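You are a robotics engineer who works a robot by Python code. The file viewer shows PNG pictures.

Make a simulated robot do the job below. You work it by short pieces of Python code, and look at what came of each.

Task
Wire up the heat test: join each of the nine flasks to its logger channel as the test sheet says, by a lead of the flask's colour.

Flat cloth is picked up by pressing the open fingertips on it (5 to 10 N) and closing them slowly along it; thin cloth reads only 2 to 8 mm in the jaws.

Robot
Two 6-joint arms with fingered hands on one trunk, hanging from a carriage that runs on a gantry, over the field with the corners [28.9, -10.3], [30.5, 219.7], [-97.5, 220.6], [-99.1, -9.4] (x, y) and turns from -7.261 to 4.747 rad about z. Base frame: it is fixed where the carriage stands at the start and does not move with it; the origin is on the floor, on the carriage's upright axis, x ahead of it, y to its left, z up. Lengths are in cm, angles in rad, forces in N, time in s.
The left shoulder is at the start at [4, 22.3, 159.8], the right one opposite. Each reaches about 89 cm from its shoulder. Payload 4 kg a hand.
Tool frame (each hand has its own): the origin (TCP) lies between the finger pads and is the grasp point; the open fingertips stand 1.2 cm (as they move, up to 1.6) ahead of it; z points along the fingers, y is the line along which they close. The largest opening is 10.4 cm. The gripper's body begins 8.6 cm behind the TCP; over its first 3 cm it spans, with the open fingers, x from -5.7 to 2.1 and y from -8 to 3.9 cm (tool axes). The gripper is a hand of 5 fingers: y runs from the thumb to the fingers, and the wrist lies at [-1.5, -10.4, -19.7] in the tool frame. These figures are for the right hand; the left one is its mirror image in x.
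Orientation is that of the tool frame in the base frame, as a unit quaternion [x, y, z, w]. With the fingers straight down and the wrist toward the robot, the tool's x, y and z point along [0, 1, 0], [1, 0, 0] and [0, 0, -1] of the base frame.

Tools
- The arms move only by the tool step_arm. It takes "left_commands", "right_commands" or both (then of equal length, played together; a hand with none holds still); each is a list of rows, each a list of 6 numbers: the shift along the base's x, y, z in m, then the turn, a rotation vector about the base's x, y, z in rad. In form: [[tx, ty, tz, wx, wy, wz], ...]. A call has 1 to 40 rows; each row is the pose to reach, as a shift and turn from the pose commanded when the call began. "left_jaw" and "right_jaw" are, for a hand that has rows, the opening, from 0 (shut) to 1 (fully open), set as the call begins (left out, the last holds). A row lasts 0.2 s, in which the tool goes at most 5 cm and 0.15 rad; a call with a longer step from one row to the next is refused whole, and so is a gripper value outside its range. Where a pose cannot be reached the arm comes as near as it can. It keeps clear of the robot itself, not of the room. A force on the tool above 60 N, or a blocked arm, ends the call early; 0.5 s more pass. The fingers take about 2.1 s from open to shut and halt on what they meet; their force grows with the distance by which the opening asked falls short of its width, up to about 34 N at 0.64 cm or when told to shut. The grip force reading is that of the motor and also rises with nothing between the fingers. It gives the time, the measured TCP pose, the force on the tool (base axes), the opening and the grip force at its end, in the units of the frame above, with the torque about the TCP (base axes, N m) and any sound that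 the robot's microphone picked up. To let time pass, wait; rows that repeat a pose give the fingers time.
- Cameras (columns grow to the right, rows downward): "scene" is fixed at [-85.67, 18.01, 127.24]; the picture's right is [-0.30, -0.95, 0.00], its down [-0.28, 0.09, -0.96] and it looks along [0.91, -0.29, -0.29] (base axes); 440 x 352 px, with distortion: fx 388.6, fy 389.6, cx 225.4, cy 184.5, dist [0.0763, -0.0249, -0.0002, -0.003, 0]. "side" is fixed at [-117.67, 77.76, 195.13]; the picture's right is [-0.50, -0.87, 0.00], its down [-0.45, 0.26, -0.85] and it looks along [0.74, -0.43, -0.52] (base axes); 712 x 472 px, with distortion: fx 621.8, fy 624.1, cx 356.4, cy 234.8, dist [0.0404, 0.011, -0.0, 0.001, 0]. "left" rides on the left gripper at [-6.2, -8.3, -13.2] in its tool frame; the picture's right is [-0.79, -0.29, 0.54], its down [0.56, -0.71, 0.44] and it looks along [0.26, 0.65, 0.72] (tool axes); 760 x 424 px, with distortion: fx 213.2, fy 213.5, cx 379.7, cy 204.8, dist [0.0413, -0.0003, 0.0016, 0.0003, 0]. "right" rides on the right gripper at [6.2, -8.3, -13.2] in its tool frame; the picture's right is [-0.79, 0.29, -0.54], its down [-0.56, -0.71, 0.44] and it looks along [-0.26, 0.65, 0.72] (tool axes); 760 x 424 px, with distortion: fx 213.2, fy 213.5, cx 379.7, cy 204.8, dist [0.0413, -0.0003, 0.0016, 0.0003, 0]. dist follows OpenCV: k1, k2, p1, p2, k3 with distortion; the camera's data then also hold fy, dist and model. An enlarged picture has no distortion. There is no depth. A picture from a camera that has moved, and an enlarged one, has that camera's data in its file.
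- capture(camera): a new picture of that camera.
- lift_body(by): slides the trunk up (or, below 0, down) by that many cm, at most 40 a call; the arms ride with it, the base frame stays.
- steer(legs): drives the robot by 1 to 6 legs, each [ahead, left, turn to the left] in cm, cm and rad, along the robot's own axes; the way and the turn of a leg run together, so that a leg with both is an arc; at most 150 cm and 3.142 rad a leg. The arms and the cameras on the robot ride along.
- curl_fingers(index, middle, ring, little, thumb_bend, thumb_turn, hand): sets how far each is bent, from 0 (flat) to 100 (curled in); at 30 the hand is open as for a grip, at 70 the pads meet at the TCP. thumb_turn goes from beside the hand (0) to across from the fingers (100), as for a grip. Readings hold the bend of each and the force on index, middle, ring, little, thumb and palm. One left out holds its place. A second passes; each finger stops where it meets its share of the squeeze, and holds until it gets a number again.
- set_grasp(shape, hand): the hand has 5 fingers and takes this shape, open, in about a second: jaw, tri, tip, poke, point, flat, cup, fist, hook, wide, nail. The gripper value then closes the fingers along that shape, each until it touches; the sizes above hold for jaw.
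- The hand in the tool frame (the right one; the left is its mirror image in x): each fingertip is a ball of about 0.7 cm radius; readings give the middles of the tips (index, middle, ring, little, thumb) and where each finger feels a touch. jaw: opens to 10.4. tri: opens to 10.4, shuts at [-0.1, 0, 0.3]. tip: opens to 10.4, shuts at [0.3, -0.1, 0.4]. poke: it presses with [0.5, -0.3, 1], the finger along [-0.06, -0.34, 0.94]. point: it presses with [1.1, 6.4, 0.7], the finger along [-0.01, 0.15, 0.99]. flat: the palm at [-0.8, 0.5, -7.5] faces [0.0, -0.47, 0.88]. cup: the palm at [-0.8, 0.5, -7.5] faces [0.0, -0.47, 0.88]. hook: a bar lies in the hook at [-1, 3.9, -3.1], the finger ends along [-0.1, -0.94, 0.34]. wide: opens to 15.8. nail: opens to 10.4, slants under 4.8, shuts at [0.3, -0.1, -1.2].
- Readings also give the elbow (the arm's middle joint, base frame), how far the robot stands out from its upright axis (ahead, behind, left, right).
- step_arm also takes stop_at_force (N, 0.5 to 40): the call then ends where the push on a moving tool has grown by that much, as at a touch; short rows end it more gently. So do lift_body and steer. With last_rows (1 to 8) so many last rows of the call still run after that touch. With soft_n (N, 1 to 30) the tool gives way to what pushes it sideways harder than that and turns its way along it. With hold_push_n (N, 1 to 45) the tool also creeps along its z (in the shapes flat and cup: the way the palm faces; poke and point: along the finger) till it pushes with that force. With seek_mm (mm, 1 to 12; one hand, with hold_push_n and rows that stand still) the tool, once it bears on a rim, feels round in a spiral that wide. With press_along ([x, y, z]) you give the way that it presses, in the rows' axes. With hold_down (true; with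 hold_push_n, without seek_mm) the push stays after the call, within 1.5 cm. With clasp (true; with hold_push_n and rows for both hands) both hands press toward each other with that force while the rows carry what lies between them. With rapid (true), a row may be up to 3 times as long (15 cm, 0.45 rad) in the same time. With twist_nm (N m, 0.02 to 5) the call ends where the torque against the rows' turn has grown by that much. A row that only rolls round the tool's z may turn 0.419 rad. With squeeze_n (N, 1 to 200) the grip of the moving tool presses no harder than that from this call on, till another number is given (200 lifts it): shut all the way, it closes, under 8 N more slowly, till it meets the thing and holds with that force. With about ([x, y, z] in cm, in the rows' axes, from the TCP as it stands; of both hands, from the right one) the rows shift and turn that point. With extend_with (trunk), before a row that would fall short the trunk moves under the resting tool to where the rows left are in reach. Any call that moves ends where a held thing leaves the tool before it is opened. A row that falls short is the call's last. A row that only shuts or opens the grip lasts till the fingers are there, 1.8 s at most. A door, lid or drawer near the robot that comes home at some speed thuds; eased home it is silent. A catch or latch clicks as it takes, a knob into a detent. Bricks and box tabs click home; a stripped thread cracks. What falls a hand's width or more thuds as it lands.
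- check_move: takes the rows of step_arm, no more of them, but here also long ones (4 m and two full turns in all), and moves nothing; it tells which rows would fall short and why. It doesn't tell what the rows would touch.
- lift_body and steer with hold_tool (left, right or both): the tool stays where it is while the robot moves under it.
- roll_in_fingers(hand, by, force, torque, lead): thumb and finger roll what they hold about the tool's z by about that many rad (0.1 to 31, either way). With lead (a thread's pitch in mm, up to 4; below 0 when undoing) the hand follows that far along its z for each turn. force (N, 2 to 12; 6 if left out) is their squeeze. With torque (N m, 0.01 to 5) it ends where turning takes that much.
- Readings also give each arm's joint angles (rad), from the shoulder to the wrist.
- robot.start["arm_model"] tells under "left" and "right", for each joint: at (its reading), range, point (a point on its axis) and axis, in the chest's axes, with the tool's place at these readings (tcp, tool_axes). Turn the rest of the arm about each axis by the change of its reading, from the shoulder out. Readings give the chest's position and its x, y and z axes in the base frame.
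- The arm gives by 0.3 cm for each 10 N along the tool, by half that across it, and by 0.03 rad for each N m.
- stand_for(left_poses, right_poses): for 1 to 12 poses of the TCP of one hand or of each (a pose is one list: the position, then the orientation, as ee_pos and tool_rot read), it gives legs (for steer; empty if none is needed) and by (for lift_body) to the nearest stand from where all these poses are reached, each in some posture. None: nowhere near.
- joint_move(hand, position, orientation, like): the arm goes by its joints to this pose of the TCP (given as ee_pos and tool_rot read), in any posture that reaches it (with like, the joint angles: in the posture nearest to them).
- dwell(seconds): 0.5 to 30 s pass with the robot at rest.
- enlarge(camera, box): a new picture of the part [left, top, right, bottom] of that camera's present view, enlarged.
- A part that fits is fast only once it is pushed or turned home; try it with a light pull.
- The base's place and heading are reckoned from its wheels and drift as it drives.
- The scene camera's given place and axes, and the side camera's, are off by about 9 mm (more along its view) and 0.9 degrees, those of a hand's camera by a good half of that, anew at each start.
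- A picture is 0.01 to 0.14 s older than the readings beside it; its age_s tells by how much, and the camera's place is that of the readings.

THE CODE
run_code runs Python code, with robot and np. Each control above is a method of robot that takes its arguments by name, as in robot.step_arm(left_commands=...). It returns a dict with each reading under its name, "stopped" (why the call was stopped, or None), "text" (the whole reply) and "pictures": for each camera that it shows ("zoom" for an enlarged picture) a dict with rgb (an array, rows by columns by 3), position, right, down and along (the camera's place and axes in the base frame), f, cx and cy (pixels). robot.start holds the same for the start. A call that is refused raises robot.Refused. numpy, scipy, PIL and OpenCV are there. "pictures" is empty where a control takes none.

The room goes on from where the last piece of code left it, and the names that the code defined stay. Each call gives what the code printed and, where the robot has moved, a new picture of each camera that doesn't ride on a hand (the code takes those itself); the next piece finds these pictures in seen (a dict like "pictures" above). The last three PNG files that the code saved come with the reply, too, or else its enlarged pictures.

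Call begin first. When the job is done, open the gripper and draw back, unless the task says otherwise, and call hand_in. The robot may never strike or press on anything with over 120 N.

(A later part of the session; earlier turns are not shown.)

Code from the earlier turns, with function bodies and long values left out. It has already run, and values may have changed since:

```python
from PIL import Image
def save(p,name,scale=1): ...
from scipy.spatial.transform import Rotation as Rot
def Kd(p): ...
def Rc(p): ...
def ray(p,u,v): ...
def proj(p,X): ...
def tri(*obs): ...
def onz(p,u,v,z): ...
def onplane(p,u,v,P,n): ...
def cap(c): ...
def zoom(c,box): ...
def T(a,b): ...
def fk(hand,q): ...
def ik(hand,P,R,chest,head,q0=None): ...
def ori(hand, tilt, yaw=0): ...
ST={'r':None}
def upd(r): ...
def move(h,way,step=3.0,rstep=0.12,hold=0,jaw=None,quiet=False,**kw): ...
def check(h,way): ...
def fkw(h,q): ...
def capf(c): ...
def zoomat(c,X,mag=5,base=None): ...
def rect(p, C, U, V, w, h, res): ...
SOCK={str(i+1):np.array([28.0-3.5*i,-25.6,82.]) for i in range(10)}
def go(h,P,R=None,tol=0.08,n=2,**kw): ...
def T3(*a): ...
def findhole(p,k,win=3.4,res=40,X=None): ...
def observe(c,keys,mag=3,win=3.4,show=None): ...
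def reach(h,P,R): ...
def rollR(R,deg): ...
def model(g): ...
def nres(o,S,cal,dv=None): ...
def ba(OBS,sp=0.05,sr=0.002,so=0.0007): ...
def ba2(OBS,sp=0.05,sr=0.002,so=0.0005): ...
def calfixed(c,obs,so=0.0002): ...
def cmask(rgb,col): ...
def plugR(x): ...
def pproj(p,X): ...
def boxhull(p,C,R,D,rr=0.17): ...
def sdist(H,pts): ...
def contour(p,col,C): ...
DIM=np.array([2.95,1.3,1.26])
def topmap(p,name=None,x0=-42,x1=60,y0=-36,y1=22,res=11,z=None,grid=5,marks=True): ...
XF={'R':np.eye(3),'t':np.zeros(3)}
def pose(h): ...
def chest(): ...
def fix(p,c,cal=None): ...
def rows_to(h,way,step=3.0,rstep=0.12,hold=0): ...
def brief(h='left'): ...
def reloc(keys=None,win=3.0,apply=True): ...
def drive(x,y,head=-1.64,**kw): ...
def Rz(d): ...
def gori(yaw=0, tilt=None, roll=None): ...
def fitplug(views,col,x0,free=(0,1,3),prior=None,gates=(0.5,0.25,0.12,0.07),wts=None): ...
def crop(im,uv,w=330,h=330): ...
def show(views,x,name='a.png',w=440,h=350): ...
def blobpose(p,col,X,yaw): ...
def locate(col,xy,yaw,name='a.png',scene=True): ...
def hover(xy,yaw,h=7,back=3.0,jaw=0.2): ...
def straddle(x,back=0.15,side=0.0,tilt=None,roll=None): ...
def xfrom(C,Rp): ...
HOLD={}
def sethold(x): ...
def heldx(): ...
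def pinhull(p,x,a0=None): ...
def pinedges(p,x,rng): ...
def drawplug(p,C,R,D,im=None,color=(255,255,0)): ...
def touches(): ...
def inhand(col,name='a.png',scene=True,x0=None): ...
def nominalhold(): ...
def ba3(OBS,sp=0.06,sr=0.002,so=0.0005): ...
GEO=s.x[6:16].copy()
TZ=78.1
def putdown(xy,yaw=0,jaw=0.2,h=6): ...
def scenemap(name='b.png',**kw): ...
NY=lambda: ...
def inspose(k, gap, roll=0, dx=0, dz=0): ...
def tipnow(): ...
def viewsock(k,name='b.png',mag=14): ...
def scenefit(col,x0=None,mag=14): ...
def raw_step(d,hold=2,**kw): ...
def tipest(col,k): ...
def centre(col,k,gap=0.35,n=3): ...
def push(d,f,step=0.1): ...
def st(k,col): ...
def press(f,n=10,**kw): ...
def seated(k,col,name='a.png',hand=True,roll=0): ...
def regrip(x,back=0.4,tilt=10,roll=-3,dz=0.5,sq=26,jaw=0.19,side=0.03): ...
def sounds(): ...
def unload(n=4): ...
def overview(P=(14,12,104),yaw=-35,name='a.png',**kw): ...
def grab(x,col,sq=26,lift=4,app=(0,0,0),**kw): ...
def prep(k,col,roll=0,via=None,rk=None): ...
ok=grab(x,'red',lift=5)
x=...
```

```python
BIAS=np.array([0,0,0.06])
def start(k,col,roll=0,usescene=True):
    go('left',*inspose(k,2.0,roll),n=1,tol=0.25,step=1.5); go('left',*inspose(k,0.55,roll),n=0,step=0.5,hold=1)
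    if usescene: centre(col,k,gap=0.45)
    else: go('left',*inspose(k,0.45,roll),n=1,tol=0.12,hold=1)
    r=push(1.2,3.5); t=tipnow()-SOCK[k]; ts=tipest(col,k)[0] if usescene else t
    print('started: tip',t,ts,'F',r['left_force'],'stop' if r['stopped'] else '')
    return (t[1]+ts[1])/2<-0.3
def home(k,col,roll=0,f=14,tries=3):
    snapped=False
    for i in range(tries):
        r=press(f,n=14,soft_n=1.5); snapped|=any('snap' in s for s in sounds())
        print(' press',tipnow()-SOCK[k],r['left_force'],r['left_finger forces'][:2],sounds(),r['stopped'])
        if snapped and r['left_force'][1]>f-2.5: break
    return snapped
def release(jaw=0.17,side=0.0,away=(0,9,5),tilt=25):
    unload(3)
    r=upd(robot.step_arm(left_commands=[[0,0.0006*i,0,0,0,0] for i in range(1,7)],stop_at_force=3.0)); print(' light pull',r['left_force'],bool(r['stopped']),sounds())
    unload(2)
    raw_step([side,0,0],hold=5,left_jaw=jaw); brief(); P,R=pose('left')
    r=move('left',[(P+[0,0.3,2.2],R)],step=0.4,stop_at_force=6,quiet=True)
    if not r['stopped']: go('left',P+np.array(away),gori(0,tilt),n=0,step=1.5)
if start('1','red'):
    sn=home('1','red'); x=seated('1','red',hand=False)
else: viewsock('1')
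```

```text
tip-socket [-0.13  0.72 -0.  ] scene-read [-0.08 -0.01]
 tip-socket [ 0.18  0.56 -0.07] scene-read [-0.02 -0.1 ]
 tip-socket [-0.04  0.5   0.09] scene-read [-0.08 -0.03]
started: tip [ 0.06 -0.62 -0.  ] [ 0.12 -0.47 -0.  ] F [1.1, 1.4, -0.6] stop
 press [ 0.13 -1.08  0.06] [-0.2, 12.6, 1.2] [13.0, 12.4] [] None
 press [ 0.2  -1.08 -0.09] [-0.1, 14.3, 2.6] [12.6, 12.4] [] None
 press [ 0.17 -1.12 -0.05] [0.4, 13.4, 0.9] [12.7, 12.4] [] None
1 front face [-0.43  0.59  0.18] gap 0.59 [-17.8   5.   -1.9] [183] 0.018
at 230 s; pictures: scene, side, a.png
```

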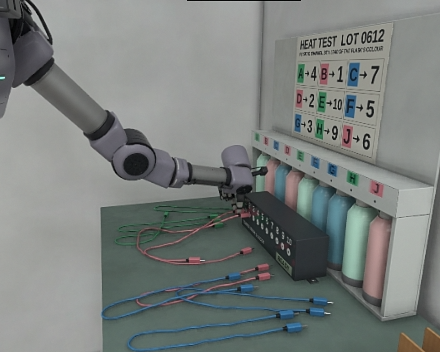

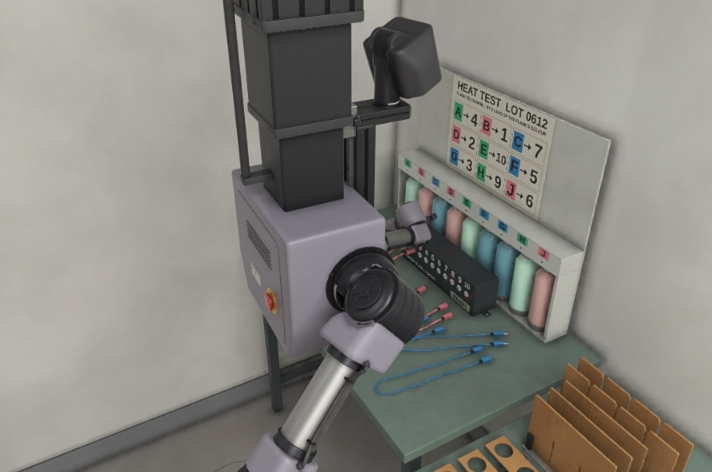

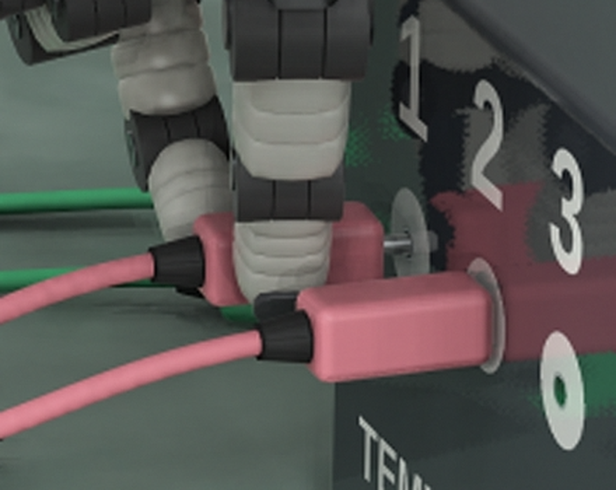

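```python
print(ST['r']['left_ft_torque'],ST['r'].get('left_touch'),ST['r']['left_fingertips'],np.degrees(heldx()[3:]))
def wiggle(k,f=12,amp=0.035,turns=1,n=12,soft=None):
    P,R=pose('left'); ab=XF['R'].T@(SOCK[k]-NY()*0.3-P); rows=[]
    for i in range(1,turns*n+1):
        t=2*np.pi*i/n; a=amp*min(1,i/2); rows.append([0,0,0,float(a*np.sin(t)),0,float(a*np.cos(t))])
    rows+=[[0]*6]*3; kw={'soft_n':soft} if soft else {}
    r=upd(robot.step_arm(left_commands=rows,about=[float(v) for v in ab],hold_push_n=f,press_along=[float(v) for v in XF['R'].T@(-NY())],**kw))
    print(' wiggle',tipnow()-SOCK[k],r['left_force'],r['left_ft_torque'],r['left_finger forces'][:2],sounds(),r['stopped']); return any('snap' in s for s in sounds())
sn=wiggle('1'); x=seated('1','red',hand=False)
```

```text
[0.04, 0.04, 0.09] [[-0.51, 0.59, 0.32], [1.01, 0.53, 0.24], None, None, [0.18, -0.65, 0.23]] [[-0.5, 1.02, 0.32], [1.01, 0.95, 0.37], [2.73, -0.46, -6.64], [4.34, -0.68, -7.02], [0.14, -1.24, 0.27]] [-0.56 -0.5   0.05]
 wiggle [ 0.1  -1.26  0.03] [0.7, 10.8, 1.1] [0.08, -0.02, 0.12] [13.7, 12.5] [] None
1 front face [-0.44  0.44  0.18] gap 0.43 [-17.9   4.8  -2. ] [189] 0.02
at 233 s; pictures: scene, side, a.png
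```

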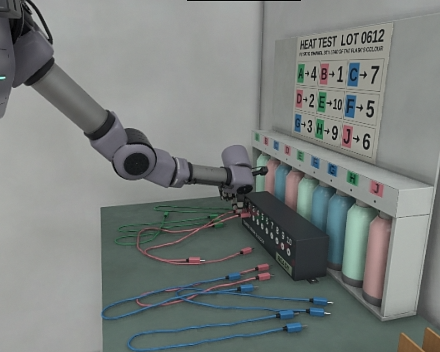

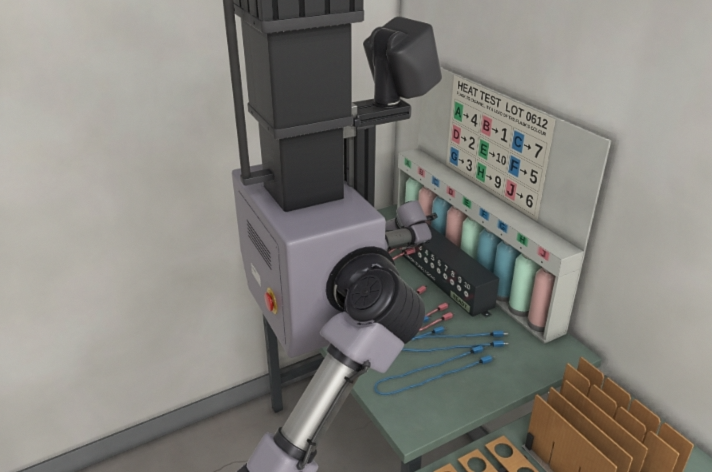

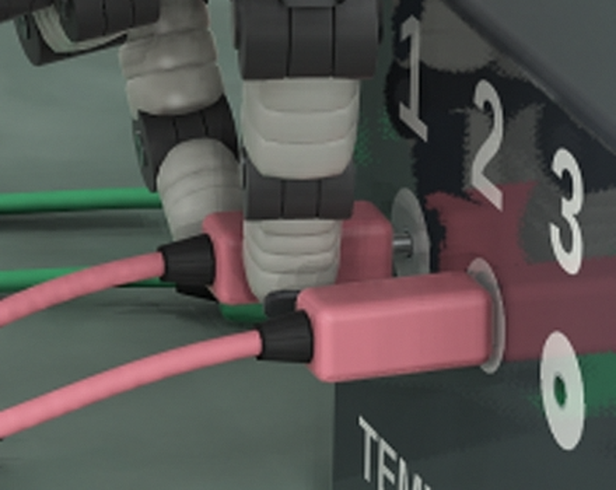

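```python
def pinmoment(k):
    r=ST['r']; P,R=pose('left'); F=XF['R']@np.array(r['left_force']); Tq=XF['R']@np.array(r['left_ft_torque'])
    Q=tipnow()+NY()*0.6; return Tq-np.cross((Q-P)/100,F),Q-P
def turnpress(k,w,f=12,n=8,soft=1.5):
    M,ab=pinmoment(k); w=XF['R'].T@np.array(w)
    rows=[[0,0,0]+[float(v) for v in w*min(1,(i+1)/3)] for i in range(n)]
    r=upd(robot.step_arm(left_commands=rows,about=[float(v) for v in XF['R'].T@ab],hold_push_n=f,press_along=[float(v) for v in XF['R'].T@(-NY())],**({'soft_n':soft} if soft else {})))
    print(' turn',np.degrees(w).round(1),'tip',tipnow()-SOCK[k],r['left_force'],'M',pinmoment(k)[0],np.degrees(heldx()[3:]).round(1),r['left_finger forces'][:2],sounds(),r['stopped']); return any('snap' in s for s in sounds())
for i in range(4):
    M,_=pinmoment('1'); w=np.clip(0.5*M,-0.05,0.05)*[1,0,1]
    sn=turnpress('1',w,f=13,soft=None)
    if sn: break
x=seated('1','red',hand=False)
```

```text
turn [1.4 0.  2.9] tip [ 0.14 -1.49 -0.15] [1.1, 10.1, 0.3] M [ 0.   -0.02 -0.  ] [ 2.5 -1.8  0. ] [13.6, 13.4] [] None
 turn [ 0.1  0.  -0.1] tip [ 0.04 -1.79  0.01] [0.6, 12.3, 0.0] M [-0.03  0.02  0.01] [ 2.3 -1.7 -0.1] [12.9, 13.1] ['heard: snap'] None
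1 front face [0.19 0.02 0.09] gap 0.02 [  6.7  -2.1 -14. ] [175] 0.009
at 237 s; pictures: scene, side, a.png
```

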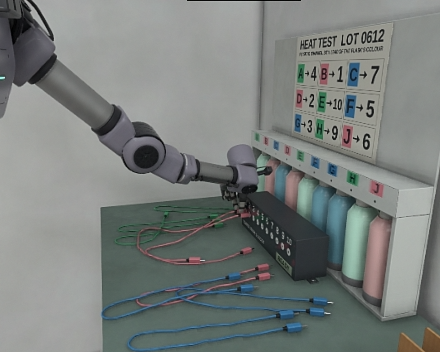

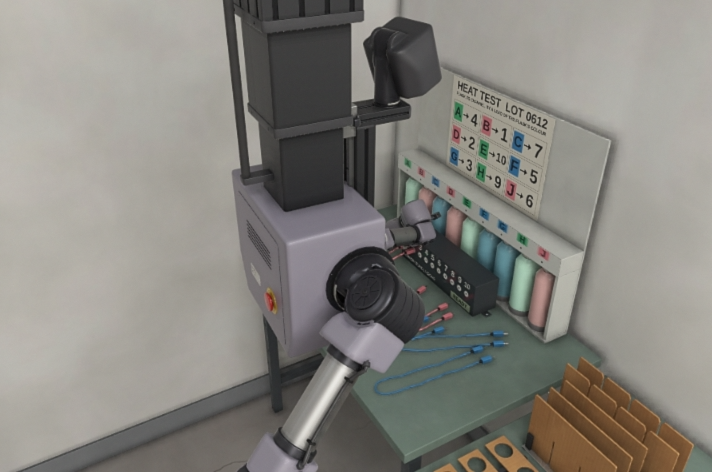

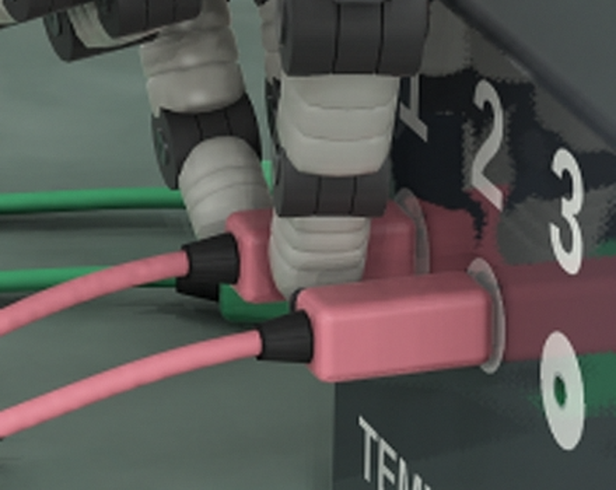

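```python
def seated(k,col,name='a.png',hand=True,roll=0,quiet=False):
    x0=np.r_[SOCK[k]+NY()*(DIM[0]/2+0.05),GEO[6],0,np.radians(roll)]
    vs=[zoomat('scene',x0[:3],14)]; zl=zoomat('left',x0[:3],5) if hand else None
    x,n,e=fitplug(vs,col,x0,free=(1,5),prior=[1,1,1,1,1,0.1],gates=(0.4,0.2,0.08))
    gap=float((x[:3]-SOCK[k])@NY()-DIM[0]/2); print(k,'gap',round(gap,2),'roll',np.degrees(x[5]).round(1),n,e)
    ims=[crop(v['rgb'],pproj(v,(SOCK[k]+NY()*1.2)[None])[0],440,350) for v in vs+([zl] if zl else [])]
    if name: Image.fromarray(np.hstack(ims)).resize((int(440*len(ims)*1.3),455),Image.LANCZOS).save(name)
    return x
def home(k,f=13):
    snapped=turnpress(k,[0.015,0,0.04],f=f,n=8,soft=None)
    for i in range(6):
        was=snapped
        M,_=pinmoment(k); w=np.clip(0.4*M,-0.04,0.04)*[1,0,1]*(0 if was else 1)
        F=XF['R']@np.array(ST['r']['left_force'])
        snapped|=turnpress(k,w,f=f+1+(i>2)*2,n=8,soft=1.5 if np.hypot(F[0],F[2])>2.5 else None)
        if was and ST['r']['left_force'][1]>f-2: break
    return snapped
turnpress('1',[0,0,0],f=14,soft=None)
release()
x=seated('1','red'); x=seated('2','red',name=None,hand=False)
go('left',[12,0,100],gori(-30,15),n=0); scenemap('b.png',y1=30)
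```

```text
turn [0. 0. 0.] tip [ 0.04 -1.8   0.01] [0.0, 14.8, 1.0] M [-0.01 -0.02 -0.02] [ 2.5 -1.8 -0.1] [12.9, 12.3] [] None
  unload [ 0.01 14.8   1.  ] -> [1.75, 5.34, -0.18]
  unload [ 1.75  5.34 -0.18] -> [0.71, 2.69, 0.03]
  unload [0.71 2.69 0.03] -> [1.8, 0.19, -0.39]
 light pull [0.6, -2.1, -1.3] True []
  unload [ 0.6 -2.1 -1.3] -> [0.27, -0.59, -2.07]
  unload [ 0.27 -0.59 -2.07] -> [1.56, -1.38, -1.52]
t 246.7 P [ 23.05 -22.37  84.95] F [0.7, -0.2, 0.2] w 2.02 ff [0.0, 0.0] 0.0 stop None
1 gap -0.2 roll -2.0 [225] 0.014
2 gap -0.24 roll 7.3 [216] 0.012
at 252 s; pictures: scene, side, a.png, b.png
```

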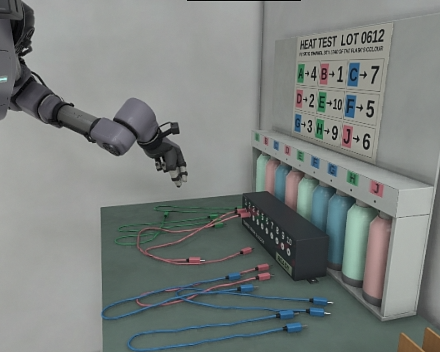

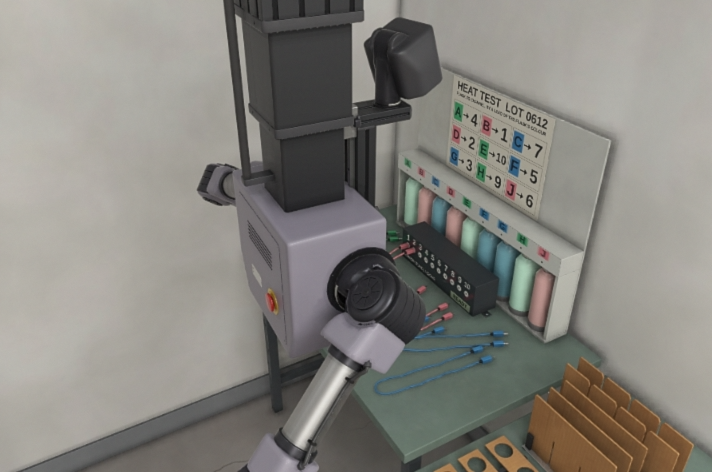

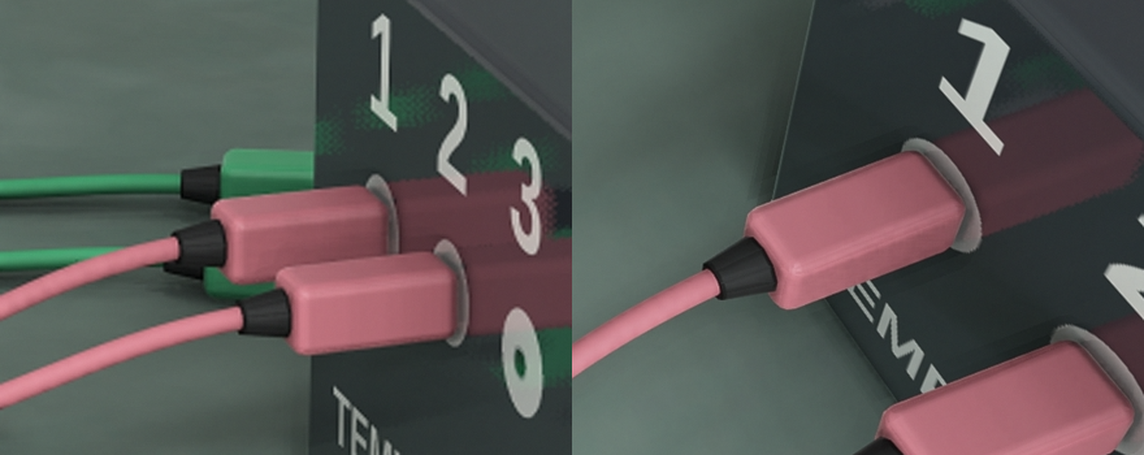

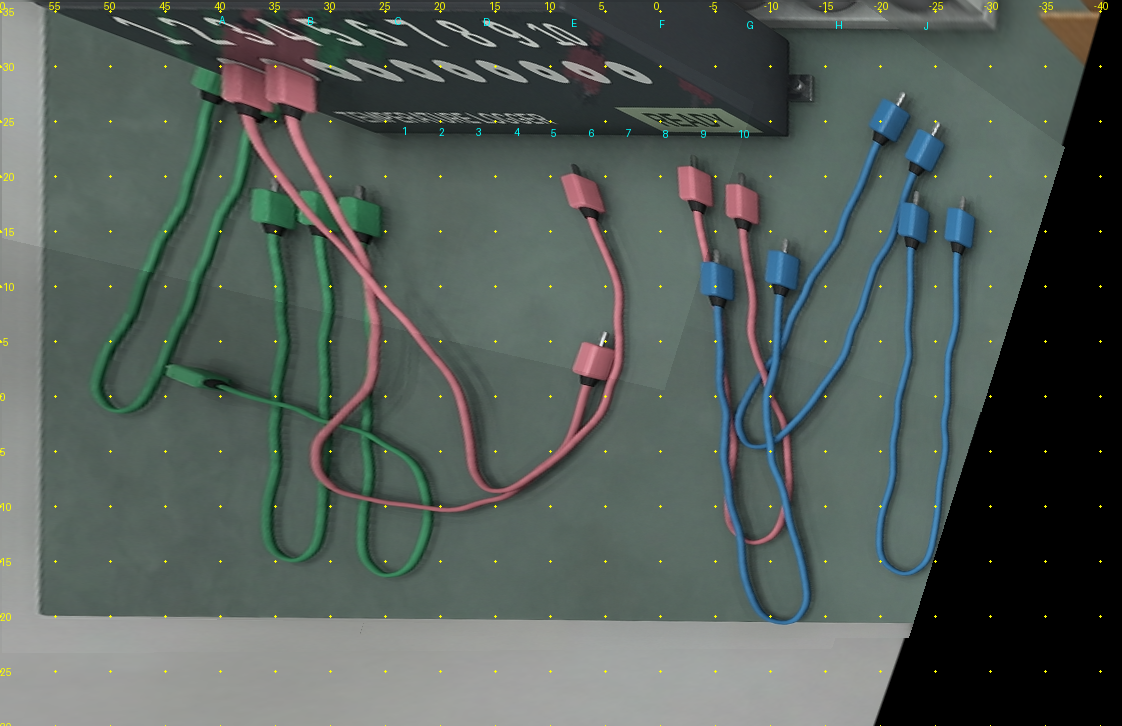

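```python
for P,yw in [([5,13,79.3],-20),([8,22,86],-20),([12,14,79.3],0),([7,-18,79.3],20)]: print(P,reach('left',P,gori(yw)))
go('left',[8,-10,92],gori(15),n=0)
hover((7,-18.4),20,h=8,jaw=0.19)
x=locate('red',(7,-18.4),20)
```

```text
[5, 13, 79.3] (array([-0.64,  0.05,  0.  ,  1.94, -0.69, -1.11,  1.61]), np.float64(0.0), np.float64(0.45))
[8, 22, 86] (array([-1.02,  0.23,  0.  ,  2.23, -0.64, -1.13,  1.78]), np.float64(0.0), np.float64(0.13))
[12, 14, 79.3] (array([-0.59,  0.24,  0.  ,  1.9 , -0.52, -1.37,  1.92]), np.float64(0.0), np.float64(0.56))
[7, -18, 79.3] (array([ 0.59,  0.05,  0.  ,  0.63, -0.64, -1.46,  2.14]), np.float64(0.0), np.float64(0.45))
q [0.44, 0.038, 0.0, 1.103, -0.649, -1.716, 1.957]
 2-view [  6.71 -18.33  78.72] [16.73  0.73 -2.42] [161, 199] 0.011
plug [  6.71 -18.35  78.73] 17.6 [163] 0.007
at 256 s; pictures: scene, side, a.png
```

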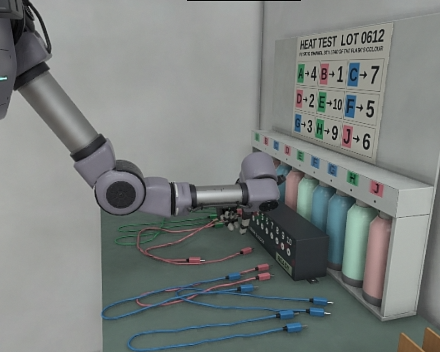

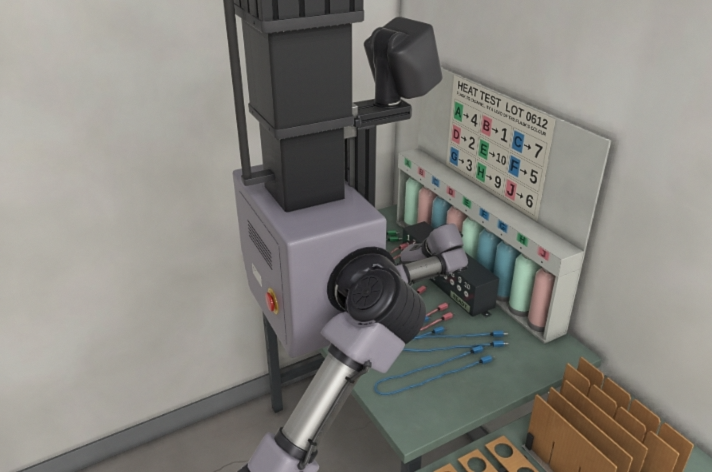

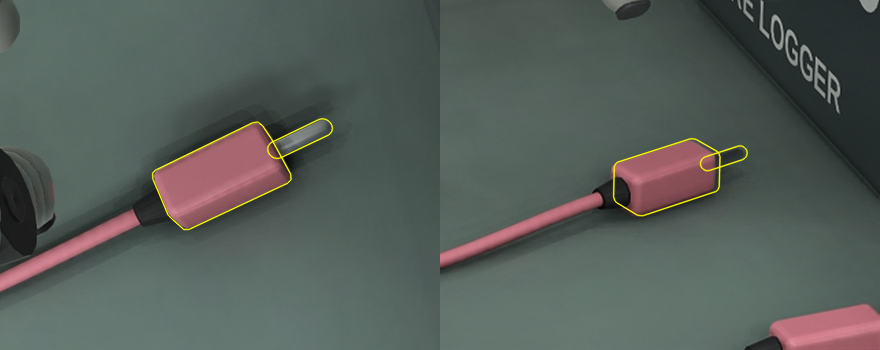

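```python
ok=grab(x,'red',lift=5); print(ok)
if ok:
    go('left',[6,-8,90],gori(5),n=0,step=1.5); go('left',[5,6,90],gori(-10),n=0,step=1.5); go('left',[6,16,86],gori(-20),n=0,step=1.5); brief()
save(zoom('scene',[60,170,270,320]),'c.png',2.3)
```

```text
touch at [  6.63 -18.03  79.32] aim [  6.74 -17.88] [-0.2, 0.3, 0.3] None
t 266.5 P [  6.84 -18.05  84.21] F [-0.7, 0.6, 0.2] w 0.66 ff [13.8, 11.9] 25.8 stop None
[[-0.58, 0.58, 0.36], [0.97, 0.57, 0.31], None, None, [0.01, -0.77, 0.33]] [-0.18 -0.05  0.62]
True
t 273.2 P [ 5.92 16.25 85.93] F [0.3, 0.0, -0.2] w 0.66 ff [13.8, 11.7] 25.6 stop None
at 273 s; pictures: scene, side, c.png
```

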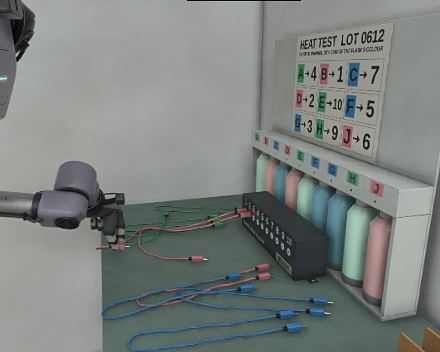

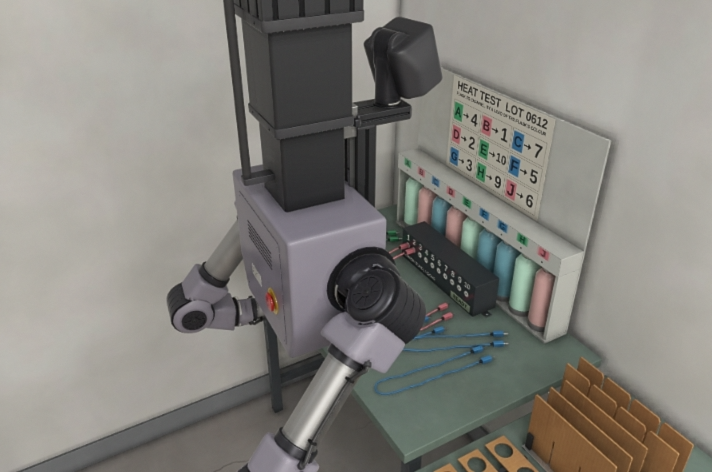

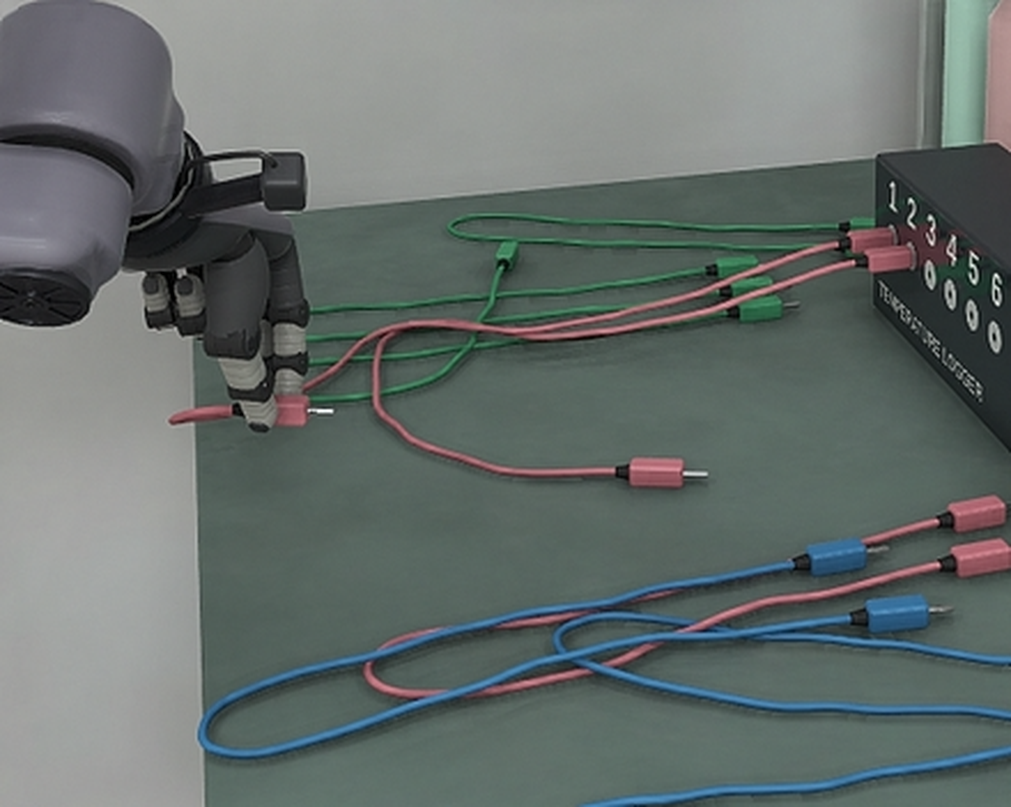

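```python
go('left',[3,15,84],gori(-55),n=0,step=1.5); print(ST['r']['left_joint angles'])
putdown((2,15),yaw=-55,jaw=0.19)
go('left',[5,4,90],gori(-20),n=0)
hover((5.7,-3.3),-12,h=8,jaw=0.19)
x=locate('red',(5.7,-3.3),-12)
save(zoom('scene',[60,170,270,320]),'c.png',2.3)
```

```text
[-0.904, 0.236, 0.0, 2.175, -0.471, -0.782, 1.185]
down at [ 1.91 14.97 79.35] [-0.3, -0.3, 0.0]
t 282.9 P [ 1.77 14.95 85.42] F [-0.3, -0.1, 0.2] w 2.01 ff [0.1, 0.0] 0.1 stop None
q [-0.208, 0.086, 0.0, 1.888, -0.597, -1.497, 1.468]
 2-view [ 6.12 -3.94 78.7 ] [-20.99   0.43  -1.12] [165, 150] 0.009
plug [ 6.1  -3.96 78.73] -20.7 [166] 0.008
at 286 s; pictures: scene, side, a.png, c.png
```

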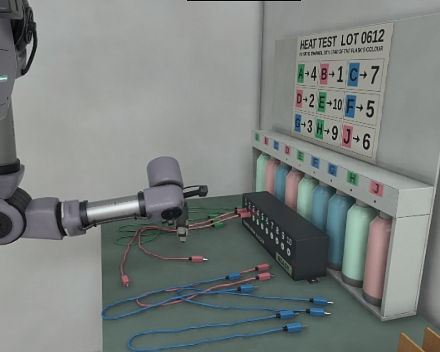

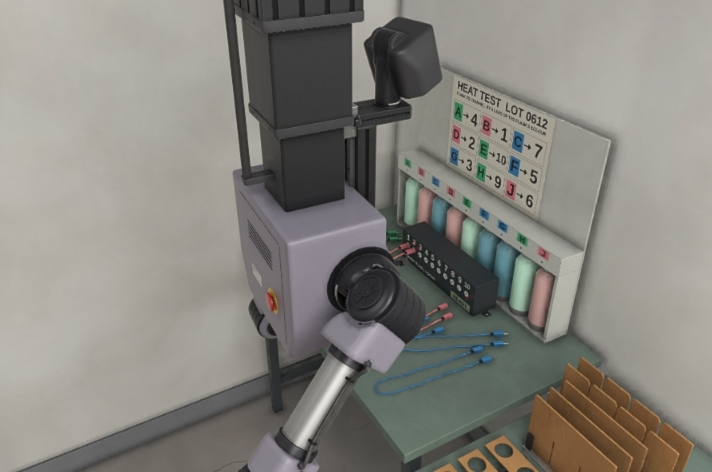

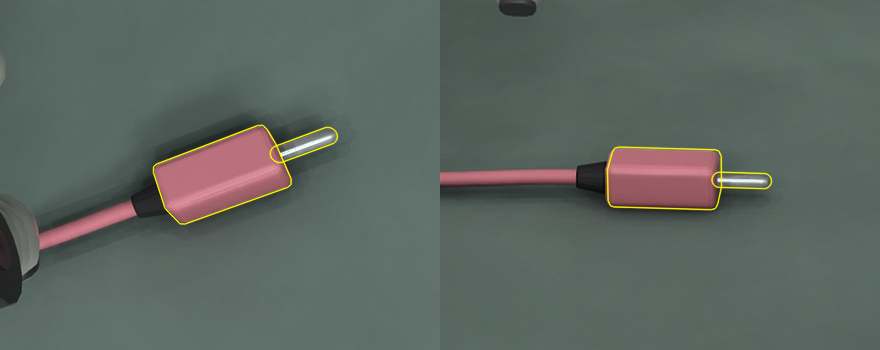

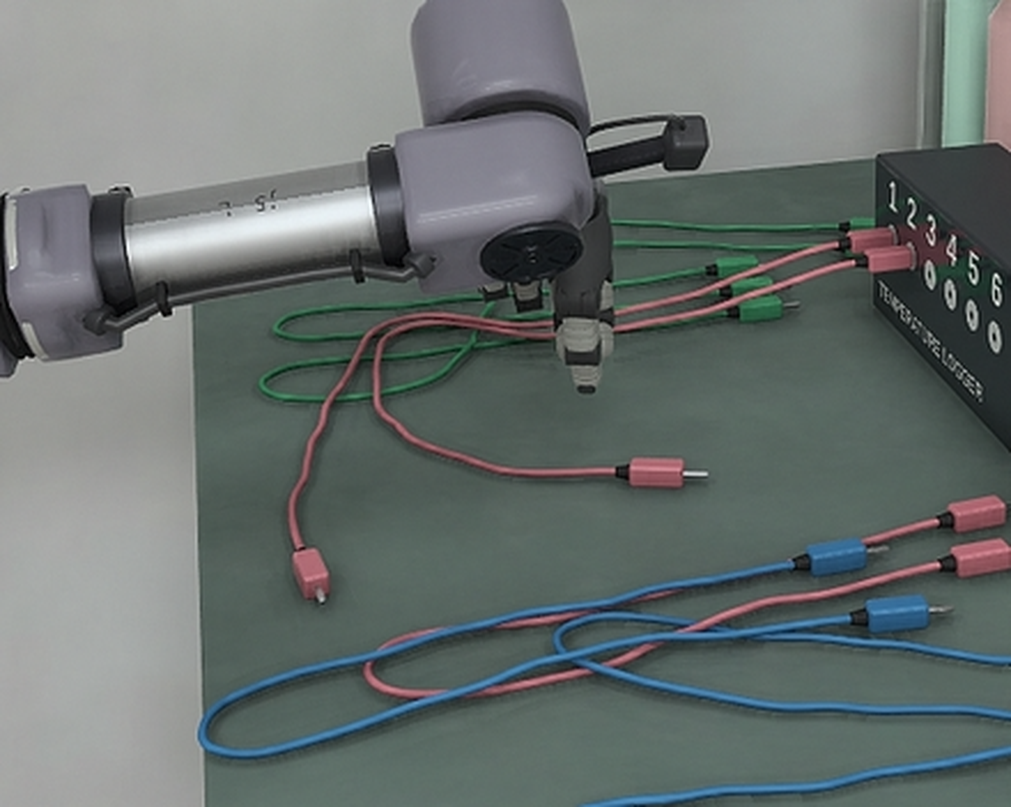

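```python
ok=grab(x,'red',lift=3); print(ok)
if ok:
    go('left',[9,3,85],gori(-40),n=0,step=1.5); go('left',[13,10,84],gori(-65),n=0,step=1.5)
    putdown((11,9.5),yaw=-65,jaw=0.19)
    go('left',[12,0,100],gori(-30,15),n=0); scenemap('b.png',y1=30)
save(zoom('scene',[60,170,270,320]),'c.png',2.3)
```

```text
touch at [ 6.17 -3.62 79.23] aim [ 6.14 -3.72] [1.1, 0.0, 1.1] [None, None, None, None, [0.56, -1.9, 1.15]]
t 294.9 P [ 6.35 -3.59 82.22] F [-0.1, 0.2, -0.4] w 0.39 ff [14.2, 12.4] 26.7 stop None
[[-0.57, 0.7, 0.45], [0.99, 0.64, 0.31], None, None, [0.17, -0.69, 0.28]] [-0.4  -0.05  0.54]
False
at 295 s; pictures: scene, side, c.png
```

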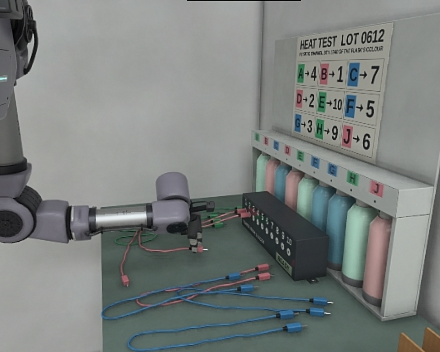

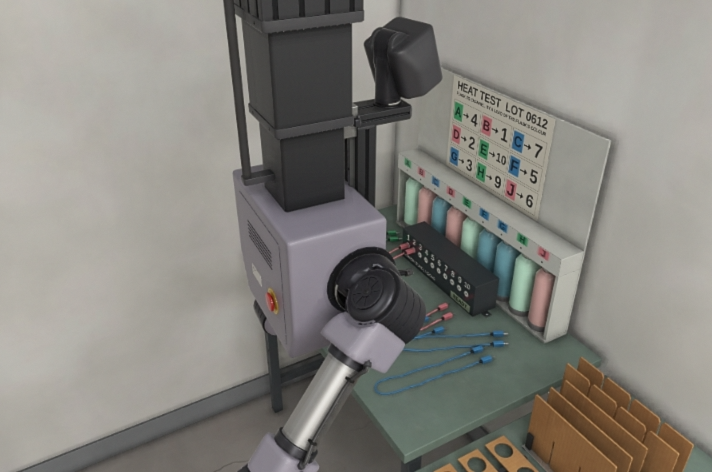

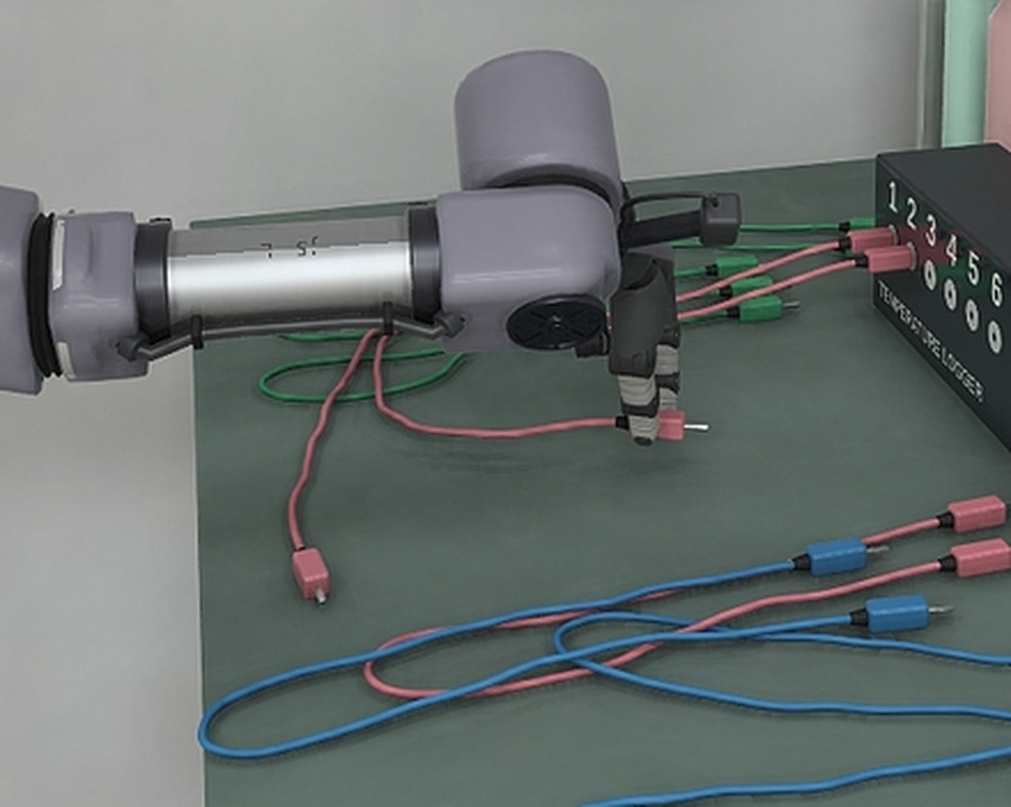

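```python
print(ST['r']['left_fingertips'])
go('left',[9,3,85],gori(-40),n=0,step=1.5); go('left',[13,10,84],gori(-65),n=0,step=1.5)
putdown((11,9.5),yaw=-65,jaw=0.19)
go('left',[12,0,100],gori(-30,15),n=0); scenemap('b.png',y1=30)
save(zoom('scene',[60,170,270,320]),'c.png',2.3)
```

```text
[[-0.63, 1.05, 0.53], [1.06, 1.08, 0.37], [2.73, -0.48, -6.5], [4.28, -0.73, -7.04], [0.03, -1.27, 0.26]]
down at [11.02  9.51 79.33] [-0.1, 0.0, 1.8]
t 306.4 P [11.13  9.54 85.41] F [-0.1, 0.0, 0.2] w 2.0 ff [0.0, 0.1] 0.0 stop None
at 308 s; pictures: scene, side, b.png, c.png
```

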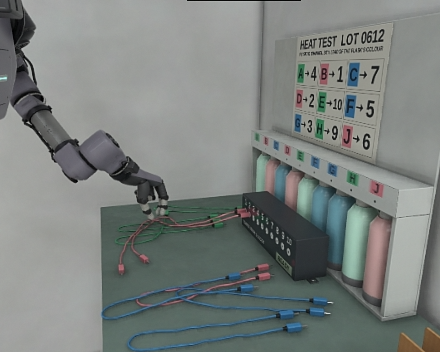

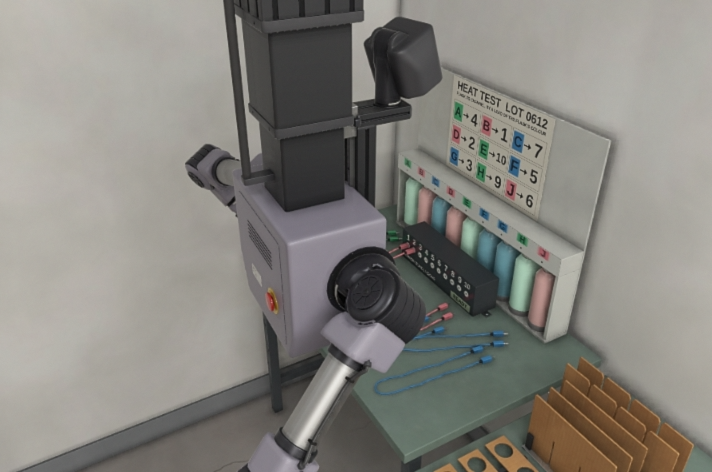

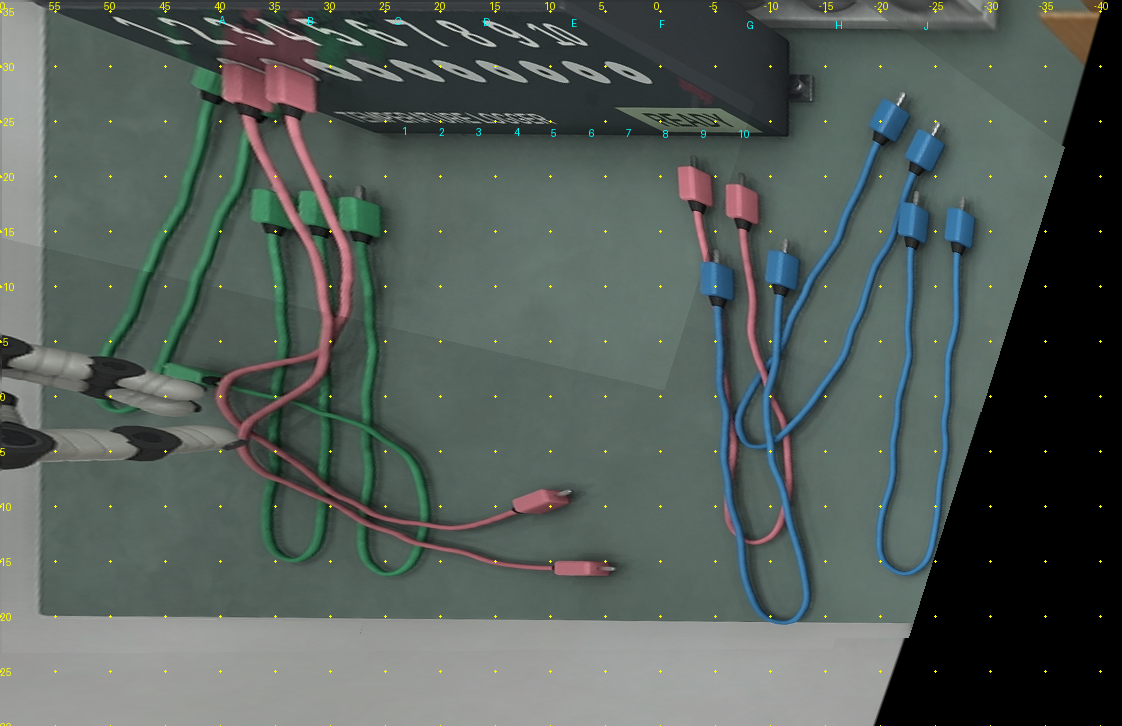

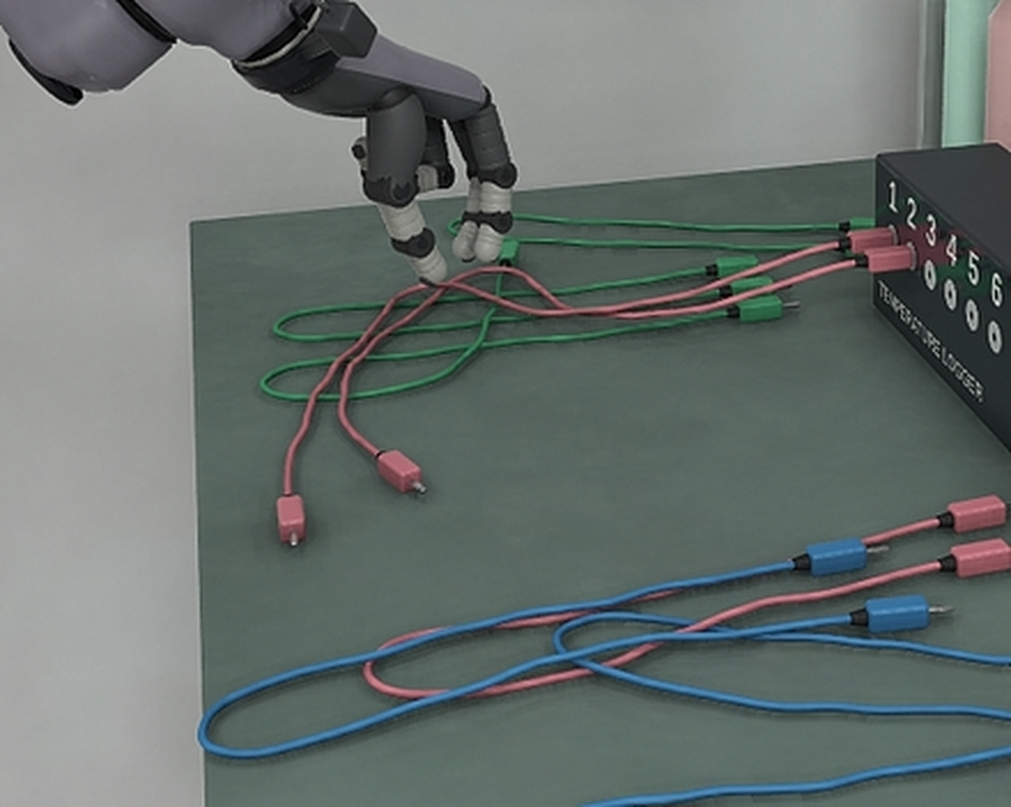

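```python
print(pose('left')[0],ST['r']['left_joint angles'],ST['r']['text'].split('\n')[-1])
def go(h,P,R=None,tol=0.08,n=2,**kw):
    R=pose(h)[1] if R is None else R; P=np.array(P,float)
    r=move(h,[(P,R)],quiet=True,**kw)
    for i in range(n+1):
        p,Rm=pose(h); ang=Rot.from_matrix(R@Rm.T).magnitude()
        if r['stopped'] or np.linalg.norm(p-P)>1.2 or ang>0.08:
            raise RuntimeError('move ended short: %s aim %s ang %.2f q %s %s'%(p,P,ang,r[h+'_joint angles'],r['stopped'] or r['text'].split('\n')[-1]))
        if i==n or (np.linalg.norm(p-P)<tol and ang<0.008): break
        r=move(h,[(P,R)],quiet=True,hold=1)
    return r
def grab(x,col,sq=26,lift=4,app=(0,0,0),**kw):
    yaw=np.degrees(x[3]); R=gori(yaw,kw.get('tilt'),kw.get('roll')); o=Rz(yaw)@np.array([0.03+kw.get('side',0),kw.get('back',0.3),0]); P=x[:3]+o; z0=x[2]-0.63
    if np.any(app): go('left',np.array([P[0],P[1],z0+4.2])+app,R,n=0)
    go('left',[P[0],P[1],z0+3.6],R,n=1,tol=0.3); go('left',[P[0],P[1],z0+2.9],R,tol=0.15,n=1)
    z=zoomat('left',x[:3],5); x2,n,e=fitplug([z],col,x,gates=(0.3,0.15,0.08))
    if n[0]>60 and np.linalg.norm(x2[:2]-x[:2])<0.5 and abs(x2[3]-x[3])<0.08: x=x2; P=x[:3]+o
    else: print('second look differs',x2,n,e)
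    r=upd(robot.step_arm(left_commands=rows_to('left',[([P[0],P[1],z0+2.4],R),([P[0],P[1],z0+0.7],R)],0.15),stop_at_force=2.0))
    Pn,Rn=pose('left'); print('touch at',Pn,'aim',P[:2],r['left_force'],r.get('left_touch'))
    if Pn[2]>z0+kw.get('zmax',1.6): print('STOPPED HIGH'); return False
    sethold(x); HOLD['C'][1]=-0.05; HOLD['C'][2]=np.clip(HOLD['C'][2],0.3,0.65)
    raw_step([0,0,0.03],hold=6,left_jaw=0,squeeze_n=sq)
    r=move('left',[(Pn+[0,0,lift],Rn)],step=0.8); print(r.get('left_touch'),HOLD['C'])
    t=dict(touches())
    return len(t)==3 and 1.1<t[0][1]-t[4][1]<1.55
go('left',[16,-4,95],gori(-20,15),n=0)
drive(-46,36)
go('left',[2,-6,93],gori(-10,20),n=0); reloc([str(i) for i in range(3,11)])
hover((-5,-10.5),2,h=8,jaw=0.19)
x=locate('blue',(-5,-10.5),2); save(zoomat('left',x[:3],2.5),'b.png',1.3)
```

```text
[11.24  5.75 90.82] [-1.098, 1.264, 0.0, 2.185, -0.335, -0.923, 2.201] chest axes: [[-0.0633, -0.998, 0.0002], [0.998, -0.0633, 0.0002], [-0.0002, 0.0002, 1.0]]
drive [-45.82  36.02 134.7 ] None
reloc 8 [-0.07  0.16 -0.  ] [0. 0. 0.] rms 0.15
q [0.035, 0.131, 0.0, 1.641, -0.576, -1.637, 1.644]
 2-view [ -5.59 -10.46  78.78] [ 0.18  0.47 -4.94] [239, 223] 0.007
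plug [ -5.6  -10.46  78.73] 0.7 [162] 0.014
at 314 s; pictures: scene, side, a.png, b.png
```

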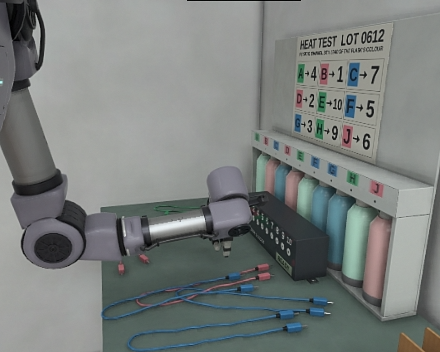

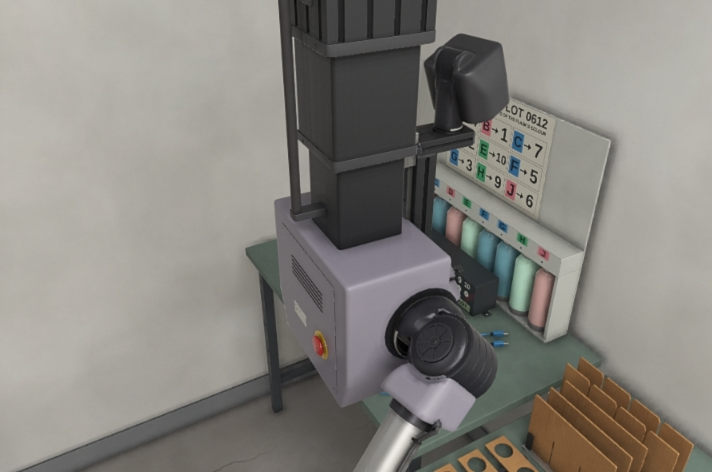

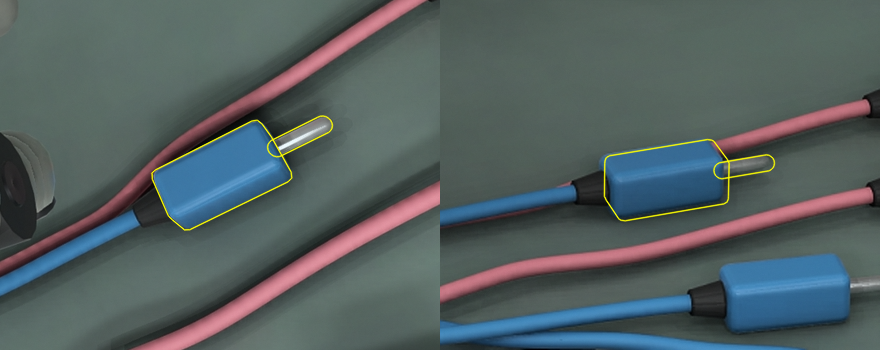

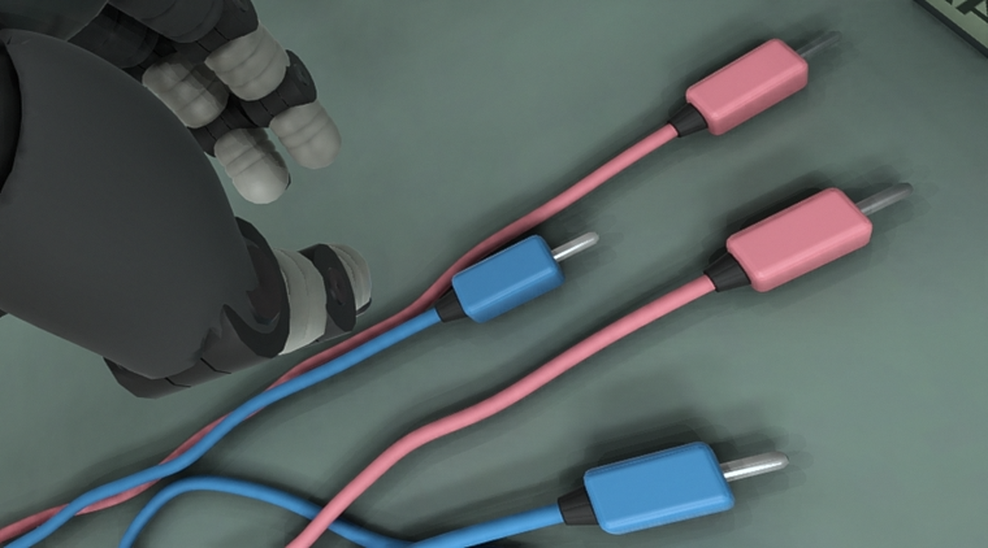

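```python
hover((-11.3,-11.3),-5,h=8,jaw=0.18)
x=locate('blue',(-11.3,-11.3),-5)
def localmap(x,name='b.png',w=14,mag=2.5,z=None):
    p=zoomat('left',x[:3],mag); return topmap([capf('left'),p],name,x0=x[0]-w/2,x1=x[0]+w/2,y0=x[1]-w/2,y1=x[1]+w/2,res=45,z=TZ+0.25 if z is None else z,grid=1,marks=False)
localmap(x)
print(reach('left',SOCK['3']+[0,1.8,0.6],gori(0,6,-13)))
```

```text
q [0.03, -0.026, 0.0, 1.66, -0.716, -1.56, 1.536]
 2-view [-11.44 -11.35  78.75] [-7.23  0.9  -0.64] [160, 161] 0.017
plug [-11.44 -11.36  78.73] -6.8 [160] 0.011
(array([ 0.72,  0.39,  0.  ,  0.33, -0.7 , -0.94,  1.81]), np.float64(0.0), np.float64(0.3))
at 315 s; pictures: scene, side, a.png, b.png
```

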